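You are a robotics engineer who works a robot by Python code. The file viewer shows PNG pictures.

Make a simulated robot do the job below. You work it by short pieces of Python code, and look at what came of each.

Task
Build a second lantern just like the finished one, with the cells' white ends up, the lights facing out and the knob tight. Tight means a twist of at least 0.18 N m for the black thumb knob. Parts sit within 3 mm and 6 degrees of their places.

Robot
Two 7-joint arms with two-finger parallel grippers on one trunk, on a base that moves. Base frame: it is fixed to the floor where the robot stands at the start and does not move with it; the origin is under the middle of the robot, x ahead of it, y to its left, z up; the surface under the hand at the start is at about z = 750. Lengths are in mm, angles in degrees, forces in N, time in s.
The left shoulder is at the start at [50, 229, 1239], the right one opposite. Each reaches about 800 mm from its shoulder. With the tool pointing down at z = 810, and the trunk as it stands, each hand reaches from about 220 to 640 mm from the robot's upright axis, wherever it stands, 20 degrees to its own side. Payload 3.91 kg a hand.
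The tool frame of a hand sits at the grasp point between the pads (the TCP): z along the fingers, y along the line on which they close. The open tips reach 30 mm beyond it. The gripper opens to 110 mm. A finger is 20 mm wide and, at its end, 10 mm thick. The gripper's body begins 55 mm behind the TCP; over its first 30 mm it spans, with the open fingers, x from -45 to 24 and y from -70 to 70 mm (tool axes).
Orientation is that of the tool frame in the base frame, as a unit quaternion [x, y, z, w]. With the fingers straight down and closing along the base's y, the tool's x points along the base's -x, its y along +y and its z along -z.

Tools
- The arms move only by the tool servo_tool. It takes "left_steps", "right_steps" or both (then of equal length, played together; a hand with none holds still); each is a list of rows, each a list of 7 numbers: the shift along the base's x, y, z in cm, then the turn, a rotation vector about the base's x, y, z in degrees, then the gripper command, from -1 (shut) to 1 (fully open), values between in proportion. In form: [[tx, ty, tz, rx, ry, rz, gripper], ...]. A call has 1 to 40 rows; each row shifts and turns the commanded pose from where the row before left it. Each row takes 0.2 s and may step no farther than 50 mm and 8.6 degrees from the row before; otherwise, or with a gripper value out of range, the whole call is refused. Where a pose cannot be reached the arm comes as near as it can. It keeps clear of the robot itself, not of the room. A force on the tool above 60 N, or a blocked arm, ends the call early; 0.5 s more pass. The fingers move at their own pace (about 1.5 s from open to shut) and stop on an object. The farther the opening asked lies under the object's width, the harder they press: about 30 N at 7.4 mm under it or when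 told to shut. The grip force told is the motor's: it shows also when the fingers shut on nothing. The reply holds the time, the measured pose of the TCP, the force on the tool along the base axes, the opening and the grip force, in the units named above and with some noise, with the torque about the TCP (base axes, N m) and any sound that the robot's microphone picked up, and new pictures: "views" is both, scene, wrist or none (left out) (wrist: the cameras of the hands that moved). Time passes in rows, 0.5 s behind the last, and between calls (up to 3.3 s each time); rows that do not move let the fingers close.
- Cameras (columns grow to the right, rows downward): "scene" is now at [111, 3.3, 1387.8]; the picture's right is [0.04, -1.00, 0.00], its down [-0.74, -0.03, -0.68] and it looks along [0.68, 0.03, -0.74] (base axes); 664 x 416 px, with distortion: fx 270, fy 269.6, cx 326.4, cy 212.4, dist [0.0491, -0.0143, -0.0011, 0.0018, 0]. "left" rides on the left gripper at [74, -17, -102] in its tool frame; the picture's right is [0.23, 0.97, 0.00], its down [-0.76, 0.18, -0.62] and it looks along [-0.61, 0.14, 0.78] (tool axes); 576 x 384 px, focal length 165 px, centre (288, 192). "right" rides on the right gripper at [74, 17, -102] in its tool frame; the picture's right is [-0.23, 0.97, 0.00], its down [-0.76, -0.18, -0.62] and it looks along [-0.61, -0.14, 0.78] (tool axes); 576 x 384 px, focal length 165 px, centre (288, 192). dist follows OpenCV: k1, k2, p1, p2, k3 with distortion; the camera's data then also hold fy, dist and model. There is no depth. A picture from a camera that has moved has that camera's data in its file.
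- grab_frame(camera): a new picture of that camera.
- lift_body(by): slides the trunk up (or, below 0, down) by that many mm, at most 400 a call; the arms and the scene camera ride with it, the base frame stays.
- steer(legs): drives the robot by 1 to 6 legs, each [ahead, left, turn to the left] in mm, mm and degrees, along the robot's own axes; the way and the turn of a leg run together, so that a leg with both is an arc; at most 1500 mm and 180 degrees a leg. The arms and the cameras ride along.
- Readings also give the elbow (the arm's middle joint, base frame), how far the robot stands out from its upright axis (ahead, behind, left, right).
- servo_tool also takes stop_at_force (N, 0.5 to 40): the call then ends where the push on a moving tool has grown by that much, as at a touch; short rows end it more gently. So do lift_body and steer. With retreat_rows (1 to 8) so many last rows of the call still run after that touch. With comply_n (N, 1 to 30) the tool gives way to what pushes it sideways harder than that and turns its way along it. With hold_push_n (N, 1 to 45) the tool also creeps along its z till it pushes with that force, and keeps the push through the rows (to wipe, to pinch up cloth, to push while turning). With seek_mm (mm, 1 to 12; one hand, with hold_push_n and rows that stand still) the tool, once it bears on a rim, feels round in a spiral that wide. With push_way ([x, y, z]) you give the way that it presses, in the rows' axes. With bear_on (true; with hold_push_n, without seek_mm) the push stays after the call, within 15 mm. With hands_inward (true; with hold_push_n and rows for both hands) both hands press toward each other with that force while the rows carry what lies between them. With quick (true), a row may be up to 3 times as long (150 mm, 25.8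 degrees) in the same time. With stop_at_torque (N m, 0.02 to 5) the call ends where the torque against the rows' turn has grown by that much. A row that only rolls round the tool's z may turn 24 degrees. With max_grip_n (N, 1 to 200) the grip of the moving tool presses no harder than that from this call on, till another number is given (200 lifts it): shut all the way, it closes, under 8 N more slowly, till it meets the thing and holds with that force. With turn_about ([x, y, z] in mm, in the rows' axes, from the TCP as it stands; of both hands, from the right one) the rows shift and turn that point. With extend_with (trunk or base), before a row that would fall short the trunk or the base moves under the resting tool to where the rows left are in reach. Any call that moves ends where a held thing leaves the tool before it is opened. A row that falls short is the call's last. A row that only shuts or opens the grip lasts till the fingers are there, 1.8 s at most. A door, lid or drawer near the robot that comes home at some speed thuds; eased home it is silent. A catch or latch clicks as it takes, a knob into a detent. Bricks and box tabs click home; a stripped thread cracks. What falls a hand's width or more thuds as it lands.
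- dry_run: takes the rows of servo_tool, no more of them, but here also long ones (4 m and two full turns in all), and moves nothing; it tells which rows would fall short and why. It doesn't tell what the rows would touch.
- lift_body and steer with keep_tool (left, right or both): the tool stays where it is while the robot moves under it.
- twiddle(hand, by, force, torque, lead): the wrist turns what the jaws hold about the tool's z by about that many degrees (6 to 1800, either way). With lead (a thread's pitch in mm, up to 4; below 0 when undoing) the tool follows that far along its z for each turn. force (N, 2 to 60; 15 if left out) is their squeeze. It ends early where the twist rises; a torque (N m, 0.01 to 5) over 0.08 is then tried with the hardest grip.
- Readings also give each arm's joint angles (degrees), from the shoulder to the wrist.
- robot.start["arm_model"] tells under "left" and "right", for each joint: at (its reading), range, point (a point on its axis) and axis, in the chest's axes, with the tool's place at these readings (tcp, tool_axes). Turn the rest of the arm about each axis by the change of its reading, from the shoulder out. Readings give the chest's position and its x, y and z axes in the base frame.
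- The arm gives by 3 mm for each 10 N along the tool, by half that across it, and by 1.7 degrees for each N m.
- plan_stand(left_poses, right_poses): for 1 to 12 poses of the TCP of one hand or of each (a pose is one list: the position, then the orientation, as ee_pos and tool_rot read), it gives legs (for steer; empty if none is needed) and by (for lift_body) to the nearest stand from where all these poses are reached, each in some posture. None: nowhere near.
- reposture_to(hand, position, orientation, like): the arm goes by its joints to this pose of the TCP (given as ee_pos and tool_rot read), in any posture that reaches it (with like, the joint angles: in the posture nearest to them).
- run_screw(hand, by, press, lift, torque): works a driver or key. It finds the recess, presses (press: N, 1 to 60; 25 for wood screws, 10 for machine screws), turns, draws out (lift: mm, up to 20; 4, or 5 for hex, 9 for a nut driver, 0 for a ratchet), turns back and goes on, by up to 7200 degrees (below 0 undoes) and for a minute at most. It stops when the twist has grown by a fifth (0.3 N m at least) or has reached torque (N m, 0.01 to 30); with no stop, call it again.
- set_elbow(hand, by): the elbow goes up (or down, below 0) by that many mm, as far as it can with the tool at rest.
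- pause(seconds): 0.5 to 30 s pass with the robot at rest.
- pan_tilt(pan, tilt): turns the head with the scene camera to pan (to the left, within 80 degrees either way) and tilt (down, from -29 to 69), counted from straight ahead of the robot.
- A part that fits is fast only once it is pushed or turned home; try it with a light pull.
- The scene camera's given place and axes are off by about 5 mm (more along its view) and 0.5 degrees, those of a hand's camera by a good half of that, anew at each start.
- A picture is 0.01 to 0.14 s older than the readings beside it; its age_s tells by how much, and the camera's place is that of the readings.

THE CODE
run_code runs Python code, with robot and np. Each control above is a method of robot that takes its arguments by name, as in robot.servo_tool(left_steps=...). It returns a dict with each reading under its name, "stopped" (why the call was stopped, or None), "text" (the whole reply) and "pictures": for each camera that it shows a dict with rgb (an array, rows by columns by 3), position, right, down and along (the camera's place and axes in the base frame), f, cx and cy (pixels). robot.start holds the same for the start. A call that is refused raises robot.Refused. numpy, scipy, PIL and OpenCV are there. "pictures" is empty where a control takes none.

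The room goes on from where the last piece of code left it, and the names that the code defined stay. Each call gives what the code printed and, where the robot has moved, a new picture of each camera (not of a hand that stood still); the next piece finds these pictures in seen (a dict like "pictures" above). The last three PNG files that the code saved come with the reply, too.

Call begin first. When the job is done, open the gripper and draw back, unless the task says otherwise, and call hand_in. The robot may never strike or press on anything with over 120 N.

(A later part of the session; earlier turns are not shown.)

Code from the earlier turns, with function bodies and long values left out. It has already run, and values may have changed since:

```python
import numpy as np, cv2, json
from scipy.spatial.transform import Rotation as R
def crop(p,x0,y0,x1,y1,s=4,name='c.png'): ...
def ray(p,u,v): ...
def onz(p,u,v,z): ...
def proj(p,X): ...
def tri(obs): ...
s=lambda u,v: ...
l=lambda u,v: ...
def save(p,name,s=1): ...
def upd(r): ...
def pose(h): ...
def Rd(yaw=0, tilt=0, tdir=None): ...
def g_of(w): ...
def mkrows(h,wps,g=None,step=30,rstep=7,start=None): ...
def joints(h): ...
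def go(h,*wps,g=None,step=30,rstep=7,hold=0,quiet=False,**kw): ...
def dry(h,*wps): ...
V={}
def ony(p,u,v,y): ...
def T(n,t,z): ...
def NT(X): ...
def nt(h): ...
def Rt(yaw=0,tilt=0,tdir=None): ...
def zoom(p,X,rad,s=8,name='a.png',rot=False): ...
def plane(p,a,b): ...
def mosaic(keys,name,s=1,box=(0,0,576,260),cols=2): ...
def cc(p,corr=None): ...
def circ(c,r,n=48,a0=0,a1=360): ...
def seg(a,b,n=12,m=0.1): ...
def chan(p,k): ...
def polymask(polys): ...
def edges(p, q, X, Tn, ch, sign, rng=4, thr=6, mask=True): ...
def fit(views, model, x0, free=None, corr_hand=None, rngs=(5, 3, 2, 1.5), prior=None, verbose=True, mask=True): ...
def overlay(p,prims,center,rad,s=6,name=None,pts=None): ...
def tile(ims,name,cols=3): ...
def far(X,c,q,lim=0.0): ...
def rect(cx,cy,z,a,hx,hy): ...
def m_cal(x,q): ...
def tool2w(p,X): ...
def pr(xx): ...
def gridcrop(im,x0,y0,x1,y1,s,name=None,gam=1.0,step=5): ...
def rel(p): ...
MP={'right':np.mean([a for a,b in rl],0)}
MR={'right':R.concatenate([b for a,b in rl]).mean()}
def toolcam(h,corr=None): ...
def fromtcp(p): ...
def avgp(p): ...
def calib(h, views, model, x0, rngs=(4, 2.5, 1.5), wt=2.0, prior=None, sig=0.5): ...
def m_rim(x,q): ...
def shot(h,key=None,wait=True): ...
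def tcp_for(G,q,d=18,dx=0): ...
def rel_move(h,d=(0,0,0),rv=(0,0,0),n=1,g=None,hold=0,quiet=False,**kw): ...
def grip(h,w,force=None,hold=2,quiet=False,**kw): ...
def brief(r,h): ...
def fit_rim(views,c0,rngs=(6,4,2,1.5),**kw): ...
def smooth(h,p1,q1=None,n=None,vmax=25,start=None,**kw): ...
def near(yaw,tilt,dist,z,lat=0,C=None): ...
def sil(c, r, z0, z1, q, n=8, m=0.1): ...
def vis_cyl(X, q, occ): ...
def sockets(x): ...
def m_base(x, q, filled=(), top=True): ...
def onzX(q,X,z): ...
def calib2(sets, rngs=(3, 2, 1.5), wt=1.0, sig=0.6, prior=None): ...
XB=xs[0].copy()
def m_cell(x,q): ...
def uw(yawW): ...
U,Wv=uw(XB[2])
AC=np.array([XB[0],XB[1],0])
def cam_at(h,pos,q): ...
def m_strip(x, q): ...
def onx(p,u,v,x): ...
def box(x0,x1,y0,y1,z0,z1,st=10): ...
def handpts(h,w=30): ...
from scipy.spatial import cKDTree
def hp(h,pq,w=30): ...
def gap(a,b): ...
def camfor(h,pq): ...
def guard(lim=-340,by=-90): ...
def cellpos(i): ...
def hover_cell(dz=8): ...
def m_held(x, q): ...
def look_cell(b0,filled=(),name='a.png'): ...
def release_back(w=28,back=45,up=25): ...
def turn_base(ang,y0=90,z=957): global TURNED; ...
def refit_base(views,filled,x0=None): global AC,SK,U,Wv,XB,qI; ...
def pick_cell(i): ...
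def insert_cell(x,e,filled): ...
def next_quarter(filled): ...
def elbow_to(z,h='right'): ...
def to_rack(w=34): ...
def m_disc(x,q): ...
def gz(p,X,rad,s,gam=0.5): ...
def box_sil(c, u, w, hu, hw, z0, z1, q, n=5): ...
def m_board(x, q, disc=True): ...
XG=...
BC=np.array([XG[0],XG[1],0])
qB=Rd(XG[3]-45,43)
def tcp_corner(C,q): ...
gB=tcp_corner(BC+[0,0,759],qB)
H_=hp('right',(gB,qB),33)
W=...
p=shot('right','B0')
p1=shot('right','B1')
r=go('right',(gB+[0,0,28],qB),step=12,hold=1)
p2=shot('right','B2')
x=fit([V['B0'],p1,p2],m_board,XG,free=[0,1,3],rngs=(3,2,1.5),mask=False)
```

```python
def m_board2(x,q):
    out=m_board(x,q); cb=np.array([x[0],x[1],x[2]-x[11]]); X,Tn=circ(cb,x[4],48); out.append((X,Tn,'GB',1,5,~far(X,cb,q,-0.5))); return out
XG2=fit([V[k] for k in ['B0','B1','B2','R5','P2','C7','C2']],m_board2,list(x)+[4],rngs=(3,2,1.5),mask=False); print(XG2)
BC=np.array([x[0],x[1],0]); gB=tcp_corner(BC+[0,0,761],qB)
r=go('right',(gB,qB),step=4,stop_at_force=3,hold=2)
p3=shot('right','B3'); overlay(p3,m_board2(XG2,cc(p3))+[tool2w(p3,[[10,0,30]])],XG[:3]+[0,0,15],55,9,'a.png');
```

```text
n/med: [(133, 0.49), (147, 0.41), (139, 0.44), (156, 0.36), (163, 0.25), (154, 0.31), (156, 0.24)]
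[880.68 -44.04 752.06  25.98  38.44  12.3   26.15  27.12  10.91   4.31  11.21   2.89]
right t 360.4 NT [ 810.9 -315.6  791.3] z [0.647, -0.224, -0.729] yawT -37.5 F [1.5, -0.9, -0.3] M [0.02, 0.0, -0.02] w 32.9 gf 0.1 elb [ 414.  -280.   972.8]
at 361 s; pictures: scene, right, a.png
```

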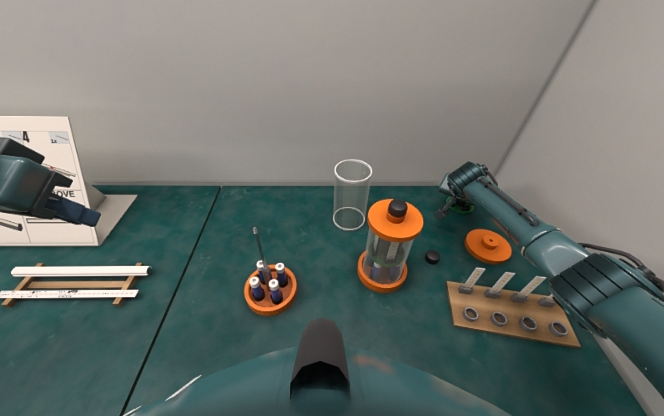

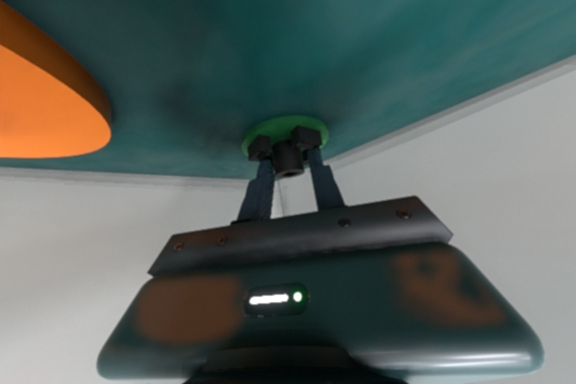

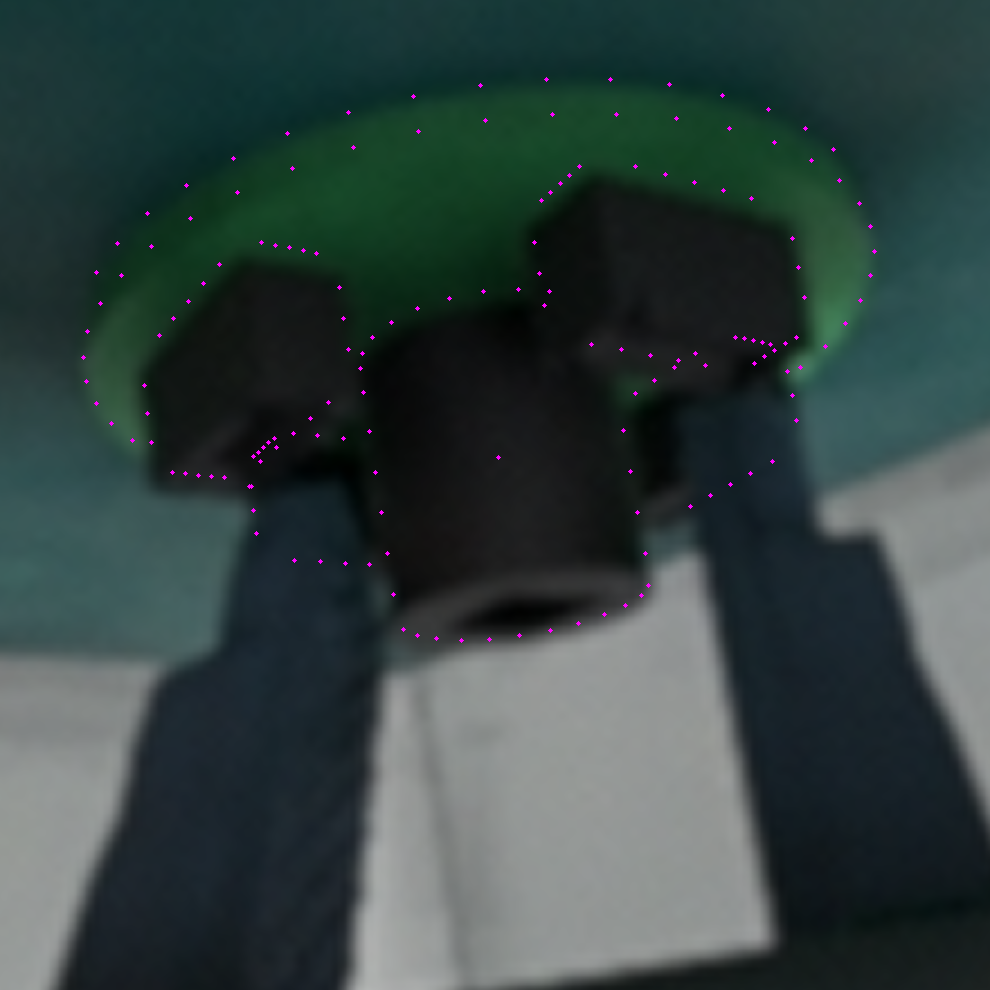

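```python
r=grip('right',0,force=25,hold=2); assert 21<r['right_grip_width']<26
p4=shot('right','B4')
r=rel_move('right',(0,0,20),n=7,stop_at_force=6); assert not r['stopped']
r=go('right',(gB+[0,0,130]-qB.apply([0,0,30]),qB),step=20); guard(-335,-50)
p5=shot('right','B5')
for w in [(T(750,-220,1030),Rt(-30,43)),(T(700,-100,1090),Rt(-10,43)),(T(640,0,1100),Rt(10,43))]:
    r=go('right',w,step=25); assert not r['stopped']; guard(-340,-50)
tile([gridcrop(V[k]['rgb'],230,100,345,200,5,gam=0.6,step=10) for k in ['B4','B5']],'a.png',2)
```

```text
right t 362.1 NT [ 810.9 -315.6  791.6] z [0.648, -0.222, -0.729] yawT -37.5 F [0.0, 0.1, 0.1] M [0.03, -0.01, 0.01] w 24.8 gf 23.5 elb [ 414.  -280.   972.8] 
right t 364.5 NT [ 810.9 -315.1  809.4] z [0.645, -0.224, -0.73] yawT -37.5 F [0.9, 0.5, -0.7] M [-0.02, -0.02, 0.02] w 24.8 gf 23.3 elb [ 411.9 -289.2  976.9] 
right t 366.3 NT [ 794.3 -303.5  943. ] z [0.647, -0.222, -0.729] yawT -37.4 F [0.3, -0.3, -0.2] M [-0.01, -0.01, 0.0] w 24.8 gf 23.4 elb [ 416.6 -320.2 1012.5] 
right t 368.5 NT [ 749.7 -218.7 1031.2] z [0.673, -0.131, -0.728] yawT -30.0 F [0.2, -0.5, -0.5] M [-0.01, 0.0, -0.01] w 24.9 gf 23.1 elb [ 425.2 -317.3 1031. ] 
right t 370.2 NT [ 699.7 -100.  1090.6] z [0.672, 0.102, -0.733] yawT -9.9 F [0.7, -0.2, -0.6] M [-0.01, 0.0, 0.0] w 24.9 gf 23.3 elb [ 451.6 -283.4 1048.5] 
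right t 371.6 NT [ 640.9   -1.8 1097.1] z [0.599, 0.326, -0.732] yawT 10.1 F [-0.3, 0.2, 0.1] M [-0.01, -0.01, -0.01] w 24.9 gf 23.5 elb [ 466.1 -264.5 1064. ]
at 372 s; pictures: scene, right, a.png
```

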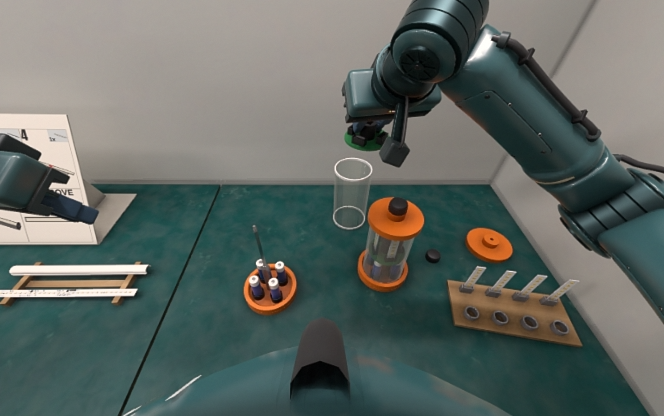

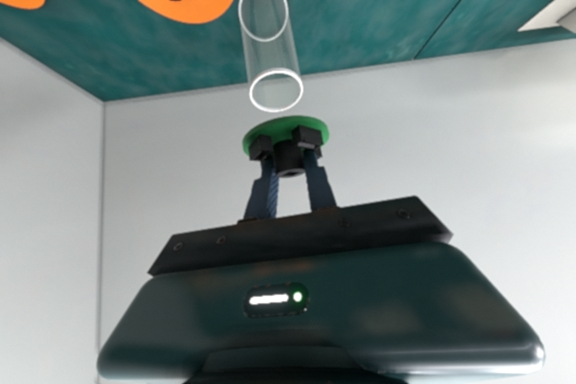

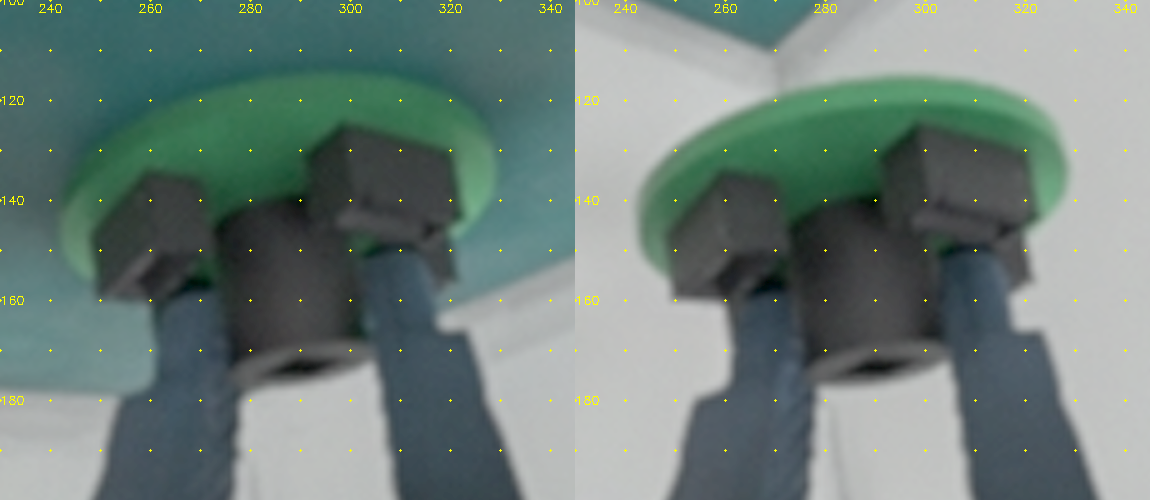

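```python
r=upd(robot.lift_body(by=100)); print(r['stopped'],NT(r['chest position']))
r=upd(robot.steer(legs=[[-22,72,0]])); print(r['stopped'],NT(r['chest position']),r['robot x, y, heading']); nt('right'); nt('left')
qB2=Rd(XB[2],43)
# board pose in the tool frame
def board_in_tool(p):
    x=fit([p],m_board2,XG2,free=[0,1,2,3],rngs=(3,2,1.5),mask=False); return x
xb4=board_in_tool(V['B4']); print(xb4[:4])
p=V['B4']; tq=R.from_matrix(np.stack([p['right'],p['down'],p['along']],1))*MR['right'].inv(); tp=p['position']-tq.apply(MP['right'])
BT=tq.inv().apply(np.array([XG2[0],XG2[1],750])-tp); print('board bottom centre in tool',BT, tq.inv().apply(xb4[:3]-[0,0,3]-tp),tq.inv().apply([0,0,1]))
def find_obs(RH,targets,key,env,U_,W_,dys=(-25,-35,-45,-60),tilts=(0,15,30,45),lats=(160,180,200,220),ahs=(0,25,50),zcs=(0,40,80),mg=30,vmax=215,n=6):
    best=[]; tr=cKDTree(np.vstack([RH,env])); yaw=np.degrees(np.arctan2(U_[1],U_[0]))
    for dy in dys:
      for tilt in tilts:
        for lat in lats:
          for ah in ahs:
            for zc in zcs:
                q=Rd(yaw+dy,tilt); pq=cam_at('left',key+W_*lat+U_*ah+[0,0,zc],q); cm=camfor('left',pq)
                uv=proj(cm,targets)
                if ((np.array(targets)-cm['position'])@cm['along']).min()<10: continue
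                if uv[:,0].min()<10 or uv[:,1].min()<10 or uv[:,0].max()>570: continue
                if np.any(uv[:,1]>np.where(uv[:,0]<105,vmax+50,185)): continue
                H_=hp('left',pq,11)
                if H_[:,2].min()<775: continue
                g1=tr.query(H_)[0].min(); k=proj(cm,[key-U_*5,key+U_*5])
                if g1>mg: best.append((round(float(np.linalg.norm(k[0]-k[1])/10),2),dy,tilt,lat,ah,zc,round(g1),uv.round().tolist()))
    best.sort(key=lambda b:-b[0])
    for b in best[:n]: print(b)
    return best
RT=AC+[0,0,961]
RH=np.vstack([hp('right',(AC+[0,0,z]-qB2.apply(BT),qB2)) for z in (975,940,900,860,826)]+[circ(AC+[0,0,z],40,24)[0] for z in (970,930,880,830)])
basepts=np.vstack([circ(AC+[0,0,z],55,40)[0] for z in (760,775)]+[seg(AC+[0,0,770],AC+[0,0,961],30,0)[0]])
best=find_obs(RH,[RT-U*42+[0,0,10],RT+U*42+[0,0,10],RT+Wv*40+[0,0,25],RT-[0,0,100],AC+[0,0,826]],RT,basepts,U,Wv,zcs=(-20,10,40,70))
```

```text
None [ 134.1   71.7 1238.2]
None [ 110.   142.7 1239.2] [60.3, 167.5, 18.5]
right NT tcp [ 619.7   68.4 1198.6] elbow [ 445.1 -199.4 1166. ] J [73.1, 23.4, -51.4, 112.8, 44.1, -104.7, 54.2]
left NT tcp [ 464.8  466.2 1148.7] elbow [ 173.4  679.4 1246.9] J [71.1, 91.0, -51.1, 136.3, 89.7, -83.2, 36.4]
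n/med: [(103, 0.25)]
[880.59 -43.43 753.41  25.87]
board bottom centre in tool [19.   -0.06 38.71] [18.92  0.49 38.22] [-0.68 -0.   -0.73]
(1.58, -60, 45, 200, 25, 40, 48, [[49.0, 131.0], [183.0, 166.0], [114.0, 162.0], [158.0, 42.0], [167.0, 11.0]])
(1.57, -60, 30, 180, 25, 70, 38, [[53.0, 136.0], [187.0, 180.0], [119.0, 161.0], [178.0, 75.0], [188.0, 55.0]])
(1.54, -60, 30, 220, 50, 70, 79, [[22.0, 142.0], [153.0, 181.0], [77.0, 165.0], [148.0, 84.0], [159.0, 65.0]])
(1.42, -60, 30, 200, 25, 70, 48, [[63.0, 147.0], [183.0, 185.0], [121.0, 170.0], [175.0, 87.0], [185.0, 68.0]])
(1.42, -60, 45, 220, 25, 40, 60, [[61.0, 138.0], [180.0, 168.0], [119.0, 165.0], [158.0, 55.0], [166.0, 26.0]])
(1.18, -60, 45, 220, 0, 40, 38, [[105.0, 149.0], [204.0, 173.0], [159.0, 174.0], [185.0, 71.0], [192.0, 44.0]])
at 375 s; pictures: scene, right, left
```

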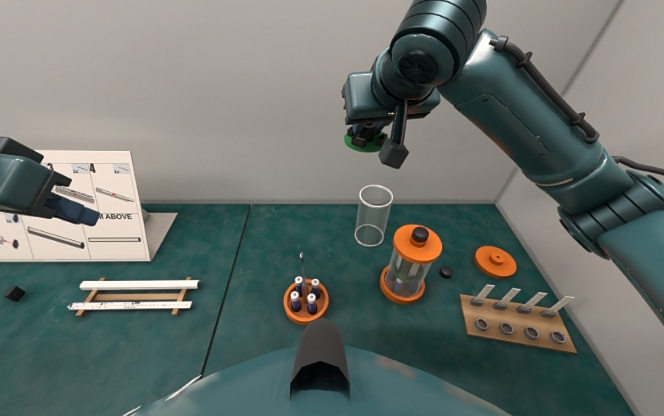

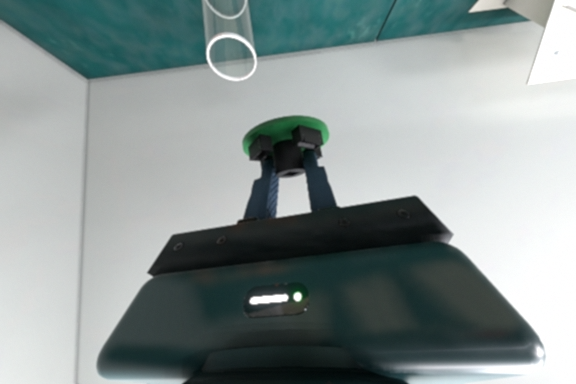

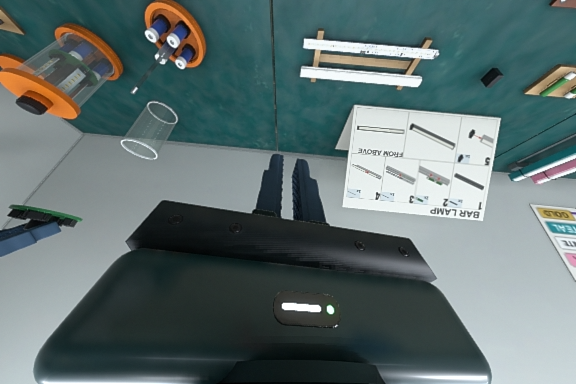

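```python
OB2=cam_at('left',RT+Wv*200+U*25+[0,0,40],Rd(XB[2]-60,45)); print(NT(OB2[0]))
dry('left',(OB2[0]+Wv*60+[0,0,40],OB2[1]),OB2)
r=go('left',(OB2[0]+Wv*60+[0,0,40],OB2[1]),OB2); nt('left')
def board_tcp(z): return AC+[0,0,z]-qB2.apply(BT)
dry('right',(board_tcp(1060),qB2),(board_tcp(975),qB2),(board_tcp(900),qB2),(board_tcp(826),qB2))
r=go('right',(board_tcp(1060),qB2),(board_tcp(990),qB2),step=25)
r=go('right',(board_tcp(974),qB2),step=8,hold=1)
pr_=shot('right','H0r'); pl=shot('left','H0l',wait=False)
xh=XG2.copy(); xh[:4]=[AC[0],AC[1],977,XB[2]+45]
rod=[seg(AC+[0,0,850],RT,12,0)]
tile([overlay(p,m_board2(xh,cc(p))+rod,RT,r_,s_) for p,r_,s_ in zip((pl,pr_),(100,66.7),(4,6))],'a.png',2)
```

```text
[565.  330.4 981. ]
every row is in reach
left t 377.2 NT [566.9 330.9 980.9] z [0.699, -0.086, -0.71] yawT -25.6 F [0.2, -0.8, 0.6] M [-0.01, -0.01, -0.01] w 10.7 gf 0.0 elb [ 282.   640.6 1140. ] 
left NT tcp [566.9 330.9 980.9] elbow [ 282.   640.6 1140. ] J [48.2, 63.4, -68.9, 126.5, 34.9, -51.9, 46.2]
every row is in reach
right t 379.9 NT [ 526.   182.9 1029.4] z [0.413, 0.544, -0.73] yawT 34.0 F [-1.7, -0.3, -1.2] M [0.01, 0.02, 0.0] w 24.9 gf 23.4 elb [ 404.2 -174.9 1072.9] 
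right t 380.7 NT [ 526.5  181.3 1016.6] z [0.415, 0.538, -0.733] yawT 34.0 F [0.4, -1.0, 0.2] M [-0.02, 0.01, 0.02] w 24.9 gf 23.1 elb [ 401.  -179.7 1064.9]
at 381 s; pictures: scene, right, left, a.png
```

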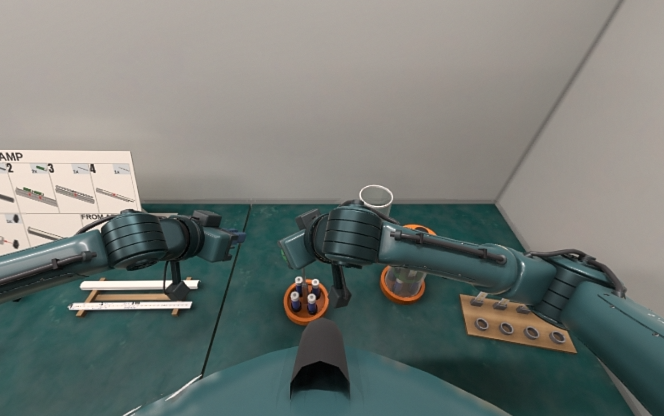

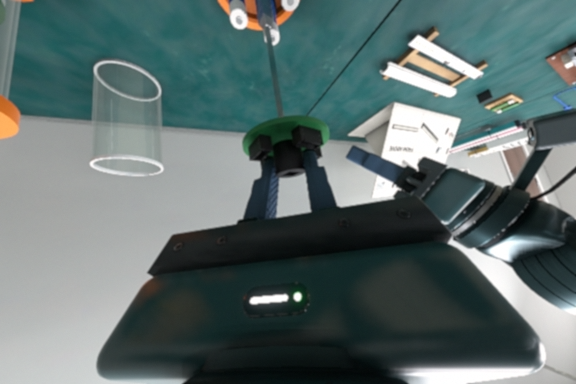

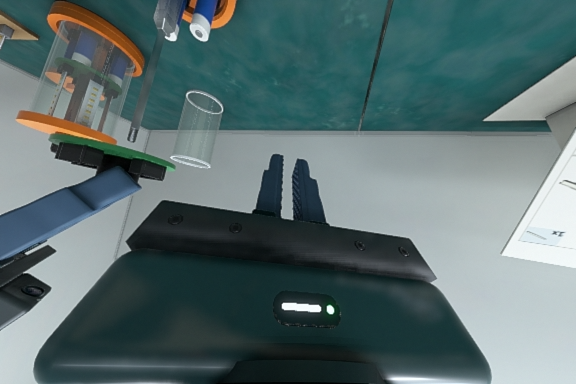

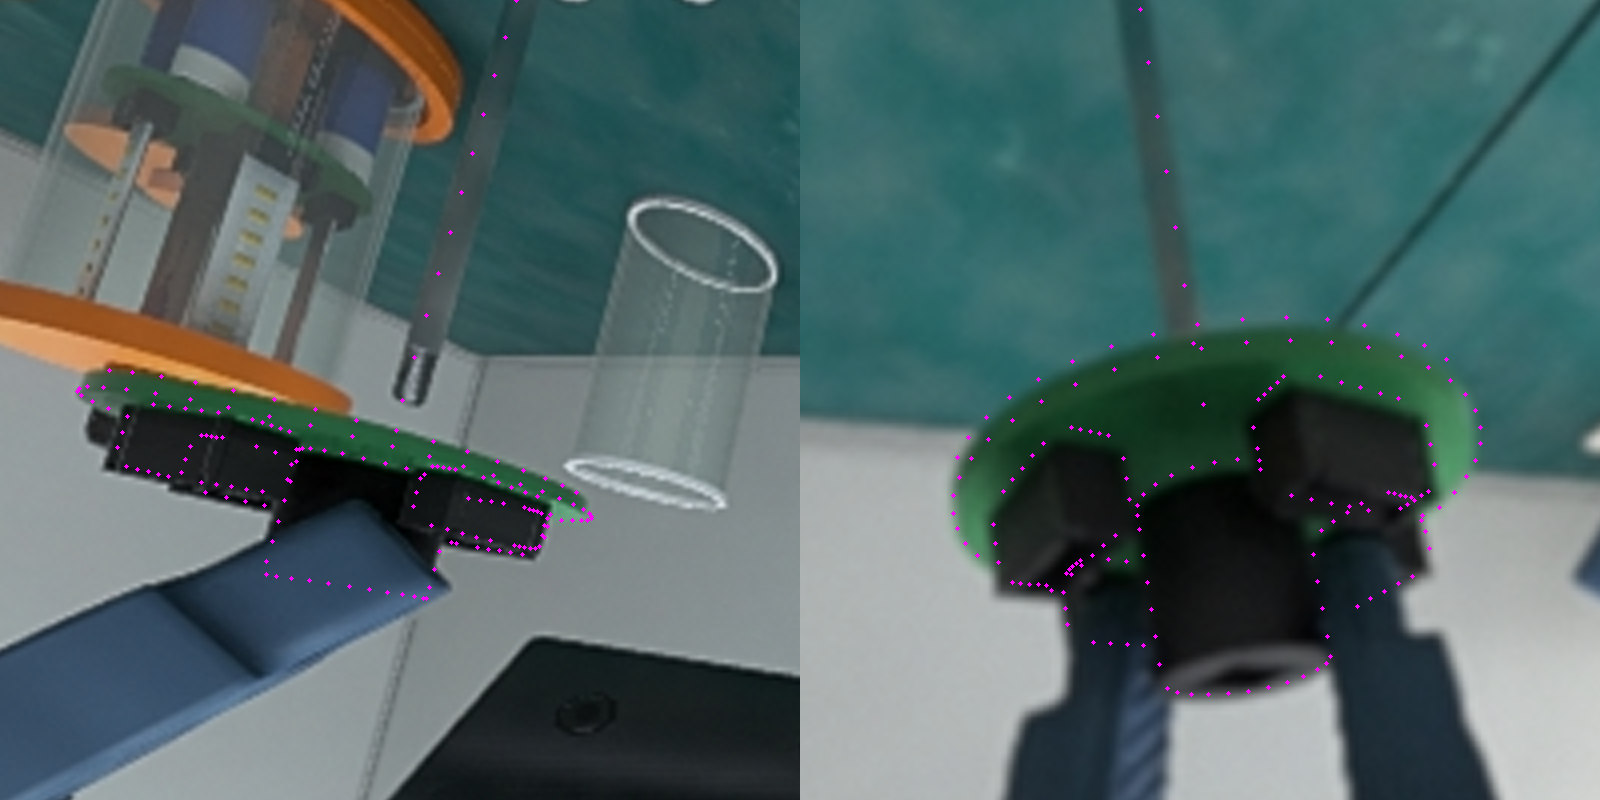

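```python
def lateral_rod(p,dirv,z0=870,z1=950):
    def mm(x,q): return [(X,Tn,'RG',1,2) for X,Tn in sil(AC+dirv*x[0],3.0,z0,z1,q,20)]
    return fit([p],mm,[0.],rngs=(4,2.5,1.5),mask=False)[0]
def lateral_board(p,dirv,z):
    def mm(x,q):
        xx=xh.copy(); xx[:2]=(AC+dirv*x[0])[:2]; xx[2]=z+x[1]; xx[3]+=x[2]; return m_board2(xx,q)
    return fit([p],mm,[0.,0,0],rngs=(4,2.5,1.5),mask=False,prior=lambda x:np.array([x[2]/2]))
ru_,rw_=lateral_rod(pl,U),lateral_rod(pr_,Wv); bu,bw=lateral_board(pl,U,977),lateral_board(pr_,Wv,977)
print(ru_,rw_,bu,bw)
d=U*(ru_-bu[0])+Wv*(rw_-bw[0]); print(d); assert np.linalg.norm(d)<3
r=rel_move('right',d,n=1,hold=1)
r=rel_move('right',(0,0,-45),n=15,stop_at_force=3)
if not r['stopped']: r=rel_move('right',(0,0,-70),n=14,stop_at_force=3,hold=1)
pr_=shot('right','H1r'); pl=shot('left','H1l',wait=False)
xh[2]=977-115
tile([overlay(p,m_board2(xh,cc(p))+rod,AC+[0,0,865],r_,s_) for p,r_,s_ in zip((pl,pr_),(66.7,66.7),(6,6))],'a.png',2)
```

```text
n/med: [(38, 0.09)]
n/med: [(40, 0.19)]
n/med: [(87, 0.25)]
n/med: [(107, 0.22)]
0.920969535816043 -1.1743222347527371 [-0.16  0.75  1.12] [-0.57  1.45 -0.06]
[1.14 0.49 0.  ]
right t 381.7 NT [ 528.   181.  1015.4] z [0.415, 0.538, -0.733] yawT 34.0 F [-0.1, 0.2, -0.6] M [-0.01, 0.0, -0.01] w 24.9 gf 23.2 elb [ 401.  -179.7 1064.9] 
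right t 385.0 NT [527.8 181.9 970.5] z [0.415, 0.538, -0.733] yawT 34.0 F [0.3, 0.1, -0.2] M [-0.01, -0.02, -0.01] w 24.9 gf 23.9 elb [ 385.7 -182.9 1049.5] 
right t 388.3 NT [528.8 182.3 900.8] z [0.415, 0.538, -0.733] yawT 34.0 F [0.5, -0.5, -0.9] M [-0.01, -0.03, -0.02] w 24.9 gf 23.3 elb [ 365.6 -187.3 1026.9]
at 389 s; pictures: scene, right, a.png
```

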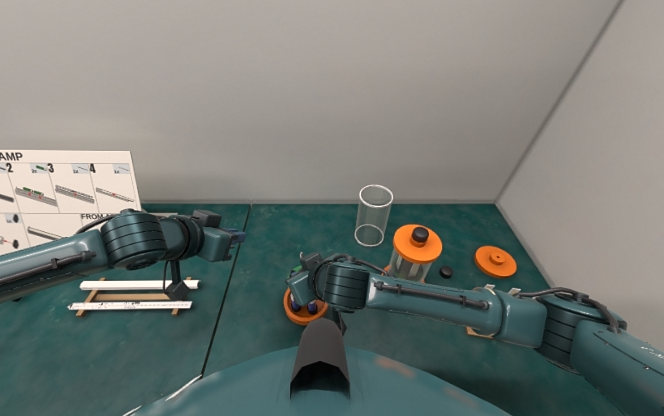

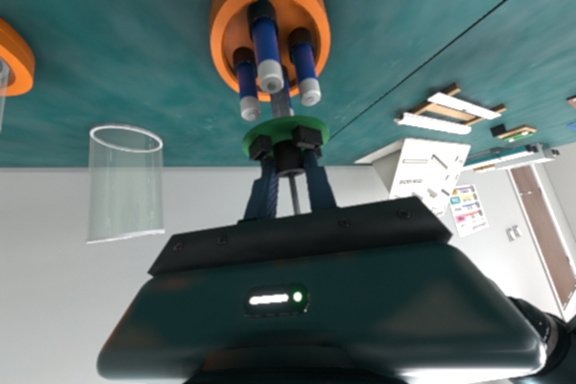

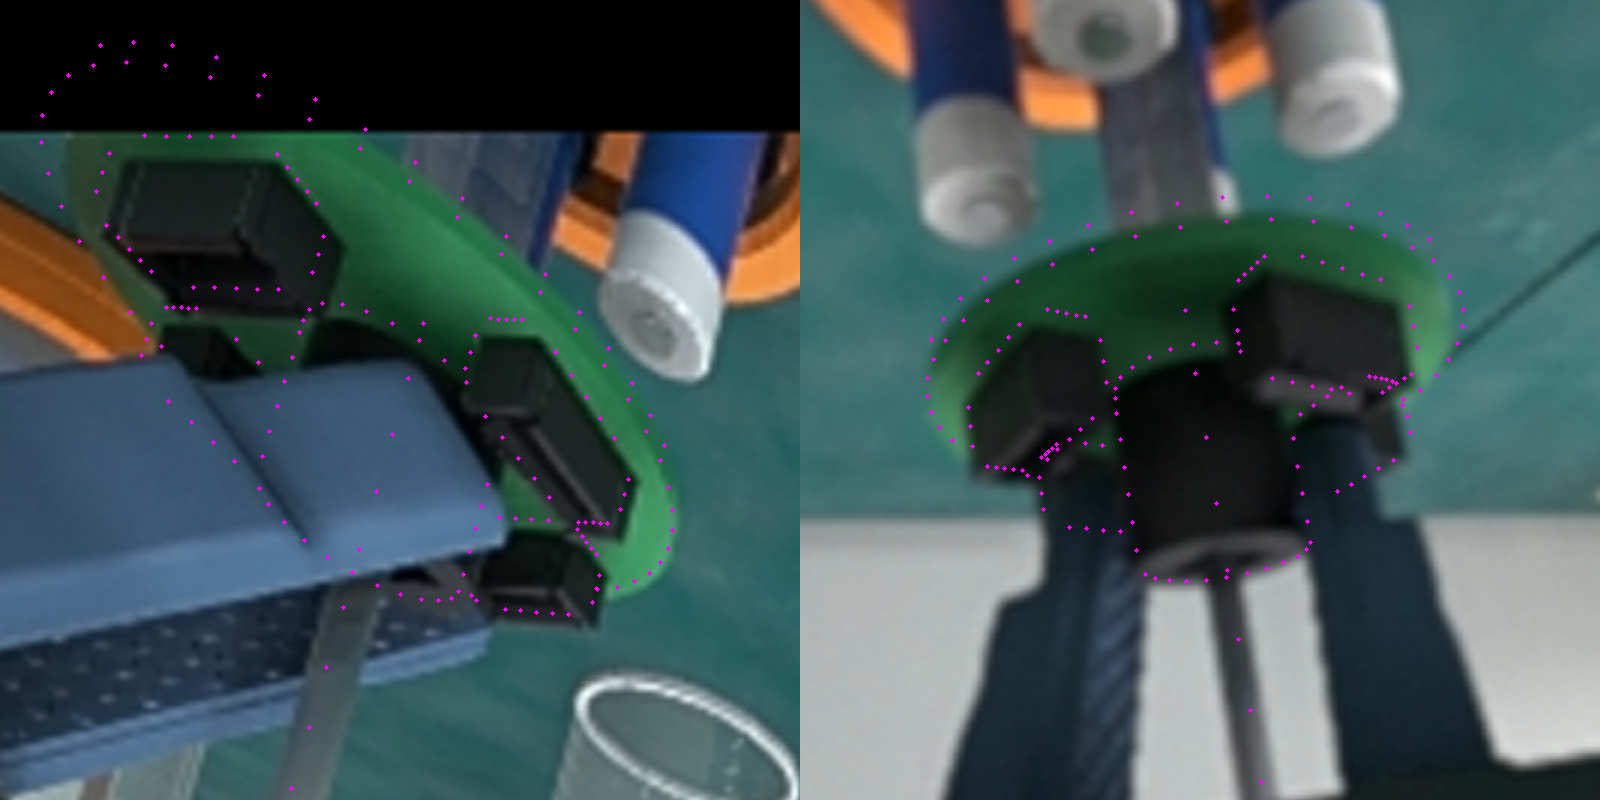

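```python
r=rel_move('right',(0,0,-38),n=30,stop_at_force=5)
r=upd(robot.pause(seconds=0.5)); brief(r,'right')
pr_=shot('right','H2r',wait=False); pl=shot('left','H2l',wait=False)
zbd=pose('right')[0][2]+qB2.apply(BT)[2]; print('board bottom',zbd)
xh[2]=zbd+3
tile([overlay(p,m_board2(xh,cc(p))+rod,AC+[0,0,845],r_,s_) for p,r_,s_ in zip((pl,pr_),(66.7,66.7),(6,6))],'a.png',2)
```

```text
right t 395.2 NT [527.5 180.5 866.8] z [0.416, 0.546, -0.727] yawT 34.1 F [0.8, -0.2, 0.5] M [0.0, 0.02, 0.05] w 24.9 gf 23.6 elb [ 350.6 -185.2 1012.8] STOP stopped in row 29 (right hand): the force on the tool changed by as much as was asked; the commanded pose now lies on the row's line, as far along as the tool got
right t 395.7 NT [528.7 181.2 868.7] z [0.418, 0.546, -0.726] yawT 34.0 F [0.8, 1.4, -0.5] M [0.03, -0.04, -0.02] w 24.9 gf 23.2 elb [ 349.1 -185.  1013.5] 
board bottom 827.4308967352912
at 396 s; pictures: scene, right, a.png
```

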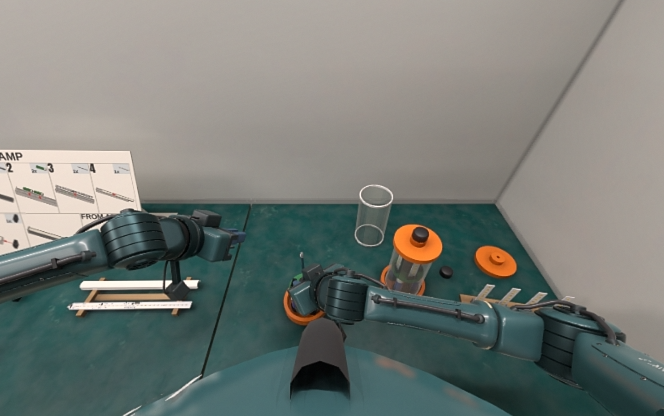

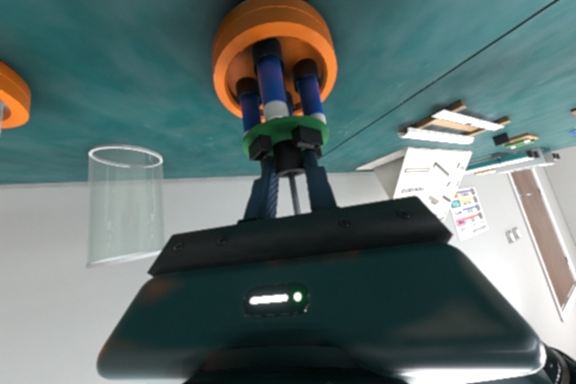

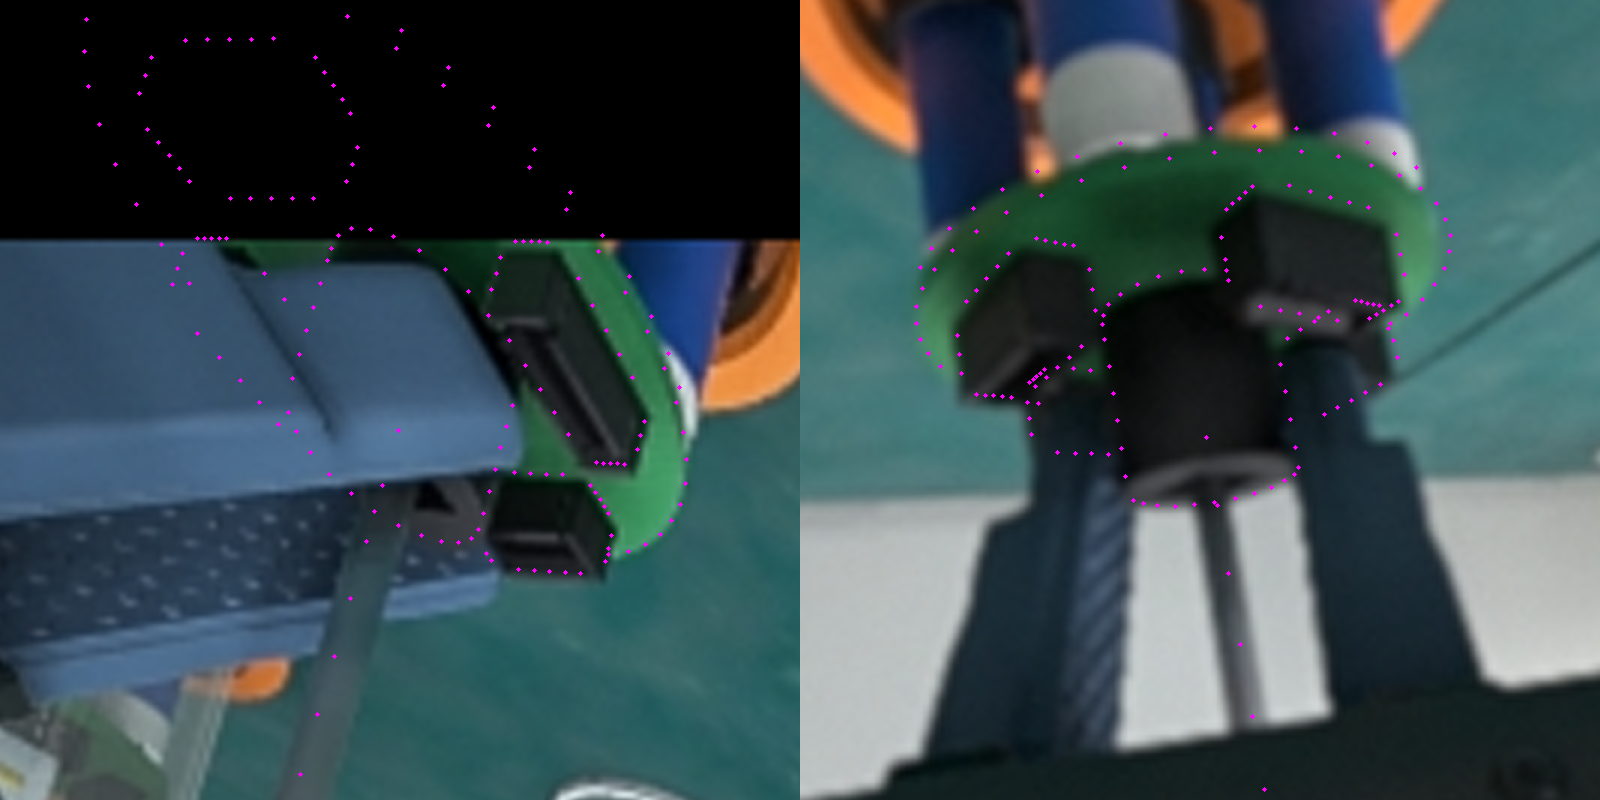

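```python
r=grip('right',32,hold=1)
r=rel_move('right',(0,0,25),n=6,stop_at_force=4); assert not r['stopped']
r=rel_move('right',-U*60+[0,0,10],n=4)
pr_=shot('right','J0r')
r=go('right',(T(440,90,930),Rt(20,35)),(T(420,-40,925),Rt(-10,28))); elbow_to(1000)
WL=[near(-45,35,70,960,C=AC),near(-56,35,62,900,C=AC),near(-56,60,80,880,C=AC),near(-11,35,62,900,C=AC),near(-101,35,62,900,C=AC)]
dry('left',*WL)
for i,w in enumerate(WL):
    r=go('left',w,g=1,quiet=True); assert not r['stopped']
    p=shot('left','J%d'%i)
tile([gz(V['J%d'%i],AC+[0,0,835],50,7,0.5) for i in (0,1,2,3)],'a.png',2)
```

```text
right t 396.4 NT [528.4 181.2 868.6] z [0.413, 0.535, -0.737] yawT 34.0 F [-0.8, 0.0, -0.7] M [-0.01, 0.0, 0.02] w 32.1 gf 0.1 elb [ 357.4 -186.8 1014.8] 
right t 398.0 NT [528.9 180.2 892.6] z [0.413, 0.538, -0.735] yawT 34.1 F [0.5, 0.0, -0.8] M [0.0, 0.03, 0.0] w 32.1 gf 0.0 elb [ 359.4 -183.8 1020.6] 
right t 399.2 NT [477.5 147.7 903.5] z [0.413, 0.538, -0.735] yawT 34.1 F [-0.1, -0.6, 0.2] M [0.0, 0.01, -0.01] w 32.1 gf 0.0 elb [ 334.8 -222.5 1023. ] 
right t 401.8 NT [420.2 -40.9 923.6] z [0.469, 0.075, -0.88] yawT -9.7 F [0.4, 0.0, -0.4] M [-0.03, 0.03, 0.03] w 32.1 gf 0.0 elb [ 258.4 -314.9 1053.6] 
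elbow [ 201.8 -278.8 1001.2] None
every row is in reach
at 414 s; pictures: scene, right, left, a.png
```

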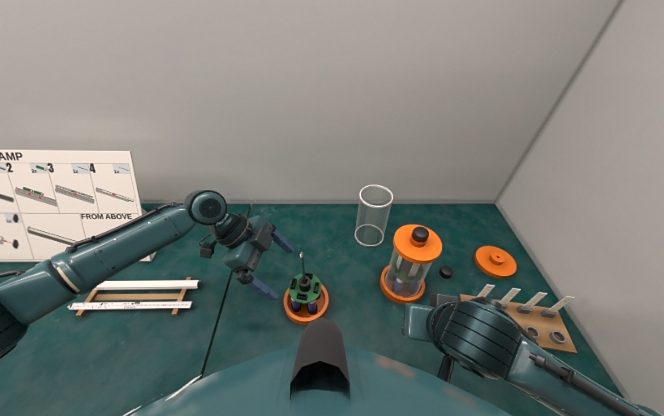

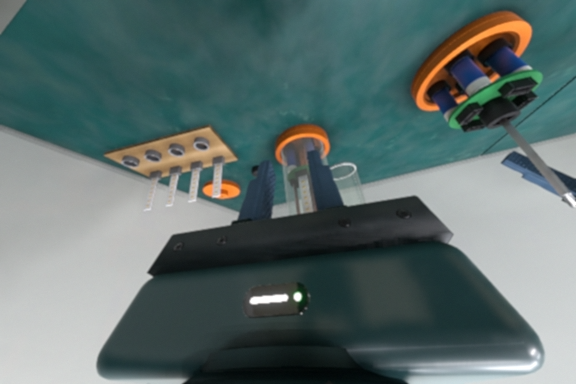

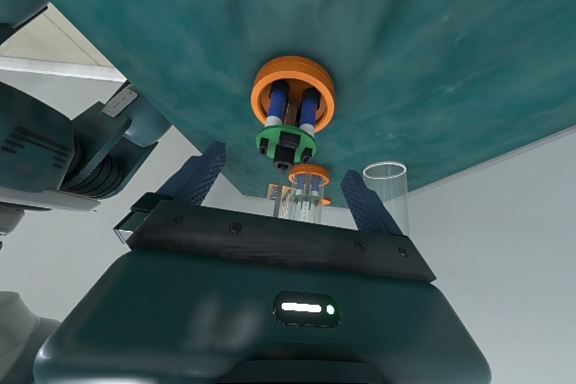

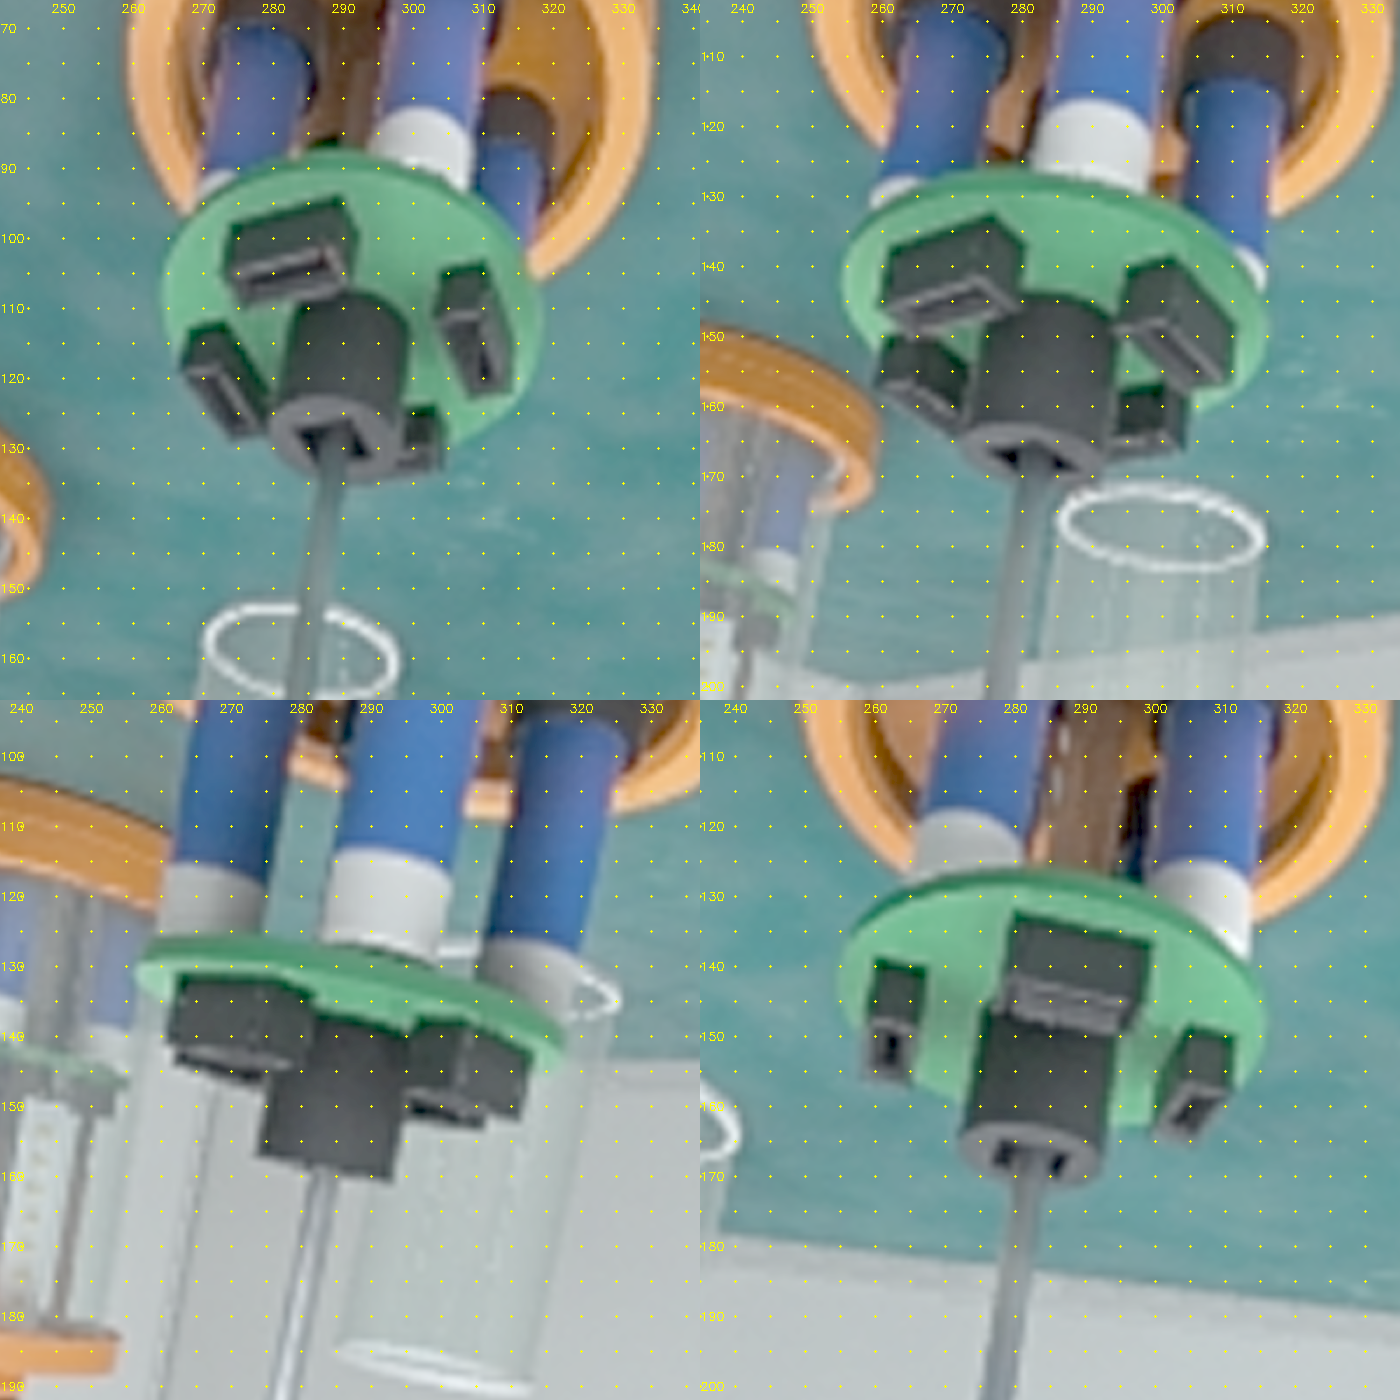

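```python
jv=[V['J%d'%i] for i in (0,1,3,4)]
x0=XG2.copy(); x0[:4]=[AC[0],AC[1],830,XB[2]-45]
XD=fit(jv,m_board,x0,rngs=(3,2,1.5),mask=False); print(XD,NT(XD[:3]))
print('base',fit(jv,lambda x,q:m_base(x,q,(0,1,2,3),False),XB,free=[0,1,2],rngs=(3,2,1.5),mask=False)[:3],XB[:3])
# finished lantern
fv=[V[k] for k in ['C0','C5','D0','D4','E3','E4','H0l','R7']]
def m_fin(x,q):
    c=np.array([x[0],x[1],x[2]]); X,Tn=circ(c,x[3],60); out=[(X,Tn,'RG',1,10,~far(X,c,q,-0.5))]
    c=np.array([x[0],x[1],x[4]]); X,Tn=circ(c,x[5],60); out.append((X,Tn,'RB',1,10,far(X,c,q,0.0)))
    c=np.array([x[0],x[1],x[6]]); X,Tn=circ(c,x[5],60); out.append((X,Tn,'RB',1,10,~far(X,c,q,0.0)))
    return out
XF=fit(fv,m_fin,[571,132,750.5,55,942,51,932],rngs=(8,5,3,2)); print(XF,NT([XF[0],XF[1],0]))
FC=np.array([XF[0],XF[1],0])
tile([overlay(V[k],m_fin(XF,cc(V[k]))+[circ(FC+[0,0,XD[2]],38.4,36)[0],circ(FC+[0,0,922],28,36)[0]],FC+[0,0,860],r_,s_) for k,r_,s_ in (('H0l',87.5,4),('E4',87.5,4))],'a.png',2)
```

```text
code36:6: RuntimeWarning: invalid value encountered in sqrt
  s_=r/D; k=np.sqrt(1-s_*s_)
n/med: [(139, 0.1), (132, 0.22), (128, 0.18), (126, 0.15)]
[449.42 348.82 830.25   7.49  38.02  12.53  26.04  26.92  11.12   4.49  11.17   2.89] [537.2 187.3 830.2]
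n/med: [(95, 0.17), (96, 0.24), (97, 0.24), (95, 0.16)]
base [449.82 349.27  52.69] [448.43 350.01  52.68]
n/med: [(51, 0.19), (49, 0.17), (45, 0.4), (20, 0.07), (20, 0.39), (20, 0.59), (32, 0.12), (34, 0.57)]
[577.56 132.24 750.88  55.29 933.8   50.89 933.49] [589.6 -58.9   0. ]
at 414 s; pictures: a.png
```

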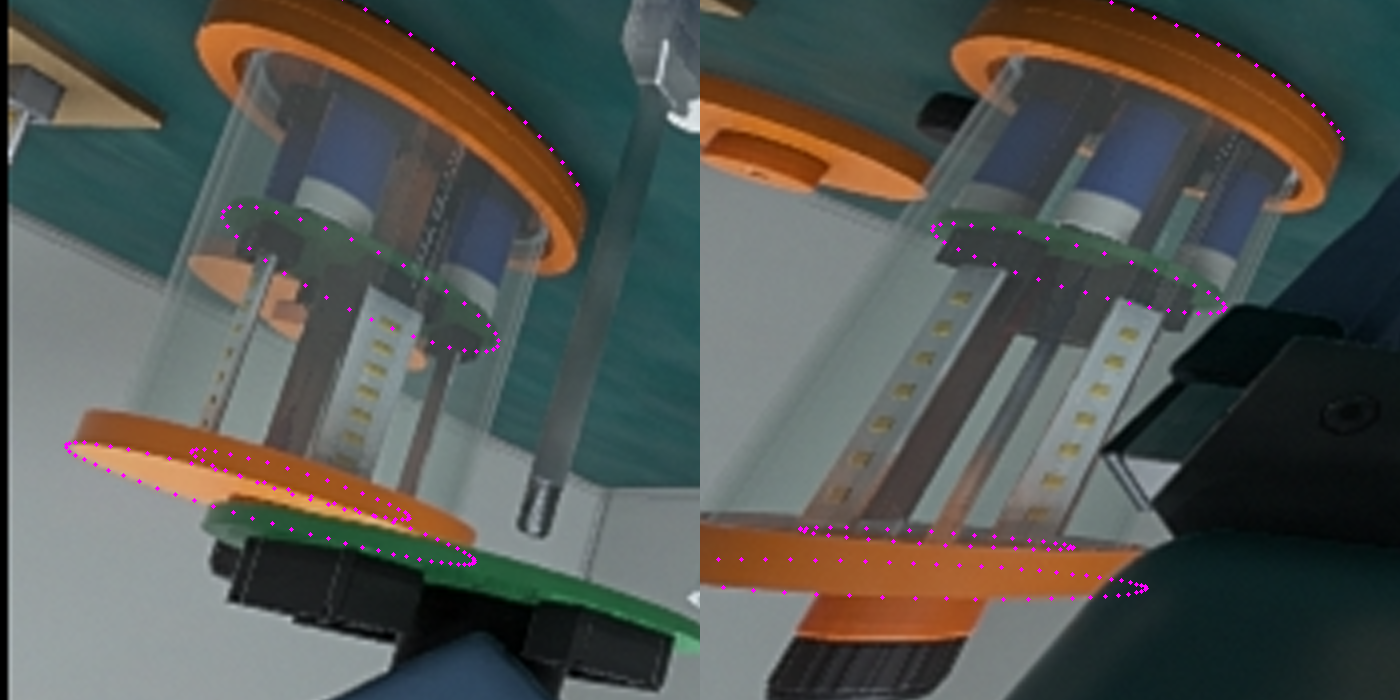

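```python
XB[:3]=[449.7,349.1,52.6]; AC=np.array([XB[0],XB[1],0])
def slot_frame():
    global SU,SW,SL,qS
    SU,SW=uw(XD[3]); SL=np.array([XD[0],XD[1],841.4])-SW*27; qS=Rd(XD[3],25)
slot_frame()
RH=np.vstack([hp('right',(tcp_for(SL+[0,0,82+dz],qS,20),qS),10) for dz in (-11,10,40,80)]+[hp('right',(AC+[0,0,965],Rt(y,0)),20) for y in (0,45,90)])
basepts=np.vstack([circ(AC+[0,0,z],55,40)[0] for z in (760,775)]+[circ(AC+[0,0,z],40,40)[0] for z in (830,870,920)]+[seg(AC+[0,0,770],AC+[0,0,961],30,0)[0]])
best=find_obs(RH,[SL-SU*25,SL+SU*25,SL+[0,0,40],AC+[0,0,830]+SW*40,AC+[0,0,830]+SU*40],SL,basepts,SU,SW,dys=(0,-15,-30,-45),tilts=(15,30,45),lats=(150,170,190),ahs=(-150,-170,-190),zcs=(60,90,120),mg=25)
```

```text
(1.73, 0, 45, 170, -150, 90, 27, [[29.0, 33.0], [100.0, 87.0], [55.0, 110.0], [164.0, 75.0], [145.0, 94.0]])
(1.71, 0, 45, 170, -150, 60, 44, [[13.0, 74.0], [91.0, 116.0], [43.0, 146.0], [155.0, 106.0], [138.0, 120.0]])
(1.53, 0, 30, 190, -150, 90, 41, [[16.0, 93.0], [81.0, 137.0], [21.0, 157.0], [143.0, 126.0], [126.0, 143.0]])
(1.52, 0, 45, 190, -170, 120, 41, [[46.0, 18.0], [105.0, 70.0], [67.0, 87.0], [161.0, 58.0], [145.0, 78.0]])
(1.5, 0, 45, 190, -170, 90, 53, [[33.0, 52.0], [97.0, 95.0], [56.0, 118.0], [154.0, 85.0], [138.0, 101.0]])
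(1.49, 0, 45, 190, -170, 60, 65, [[20.0, 87.0], [89.0, 121.0], [45.0, 150.0], [146.0, 114.0], [132.0, 124.0]])
at 414 s; pictures: none, as the robot has not moved
```

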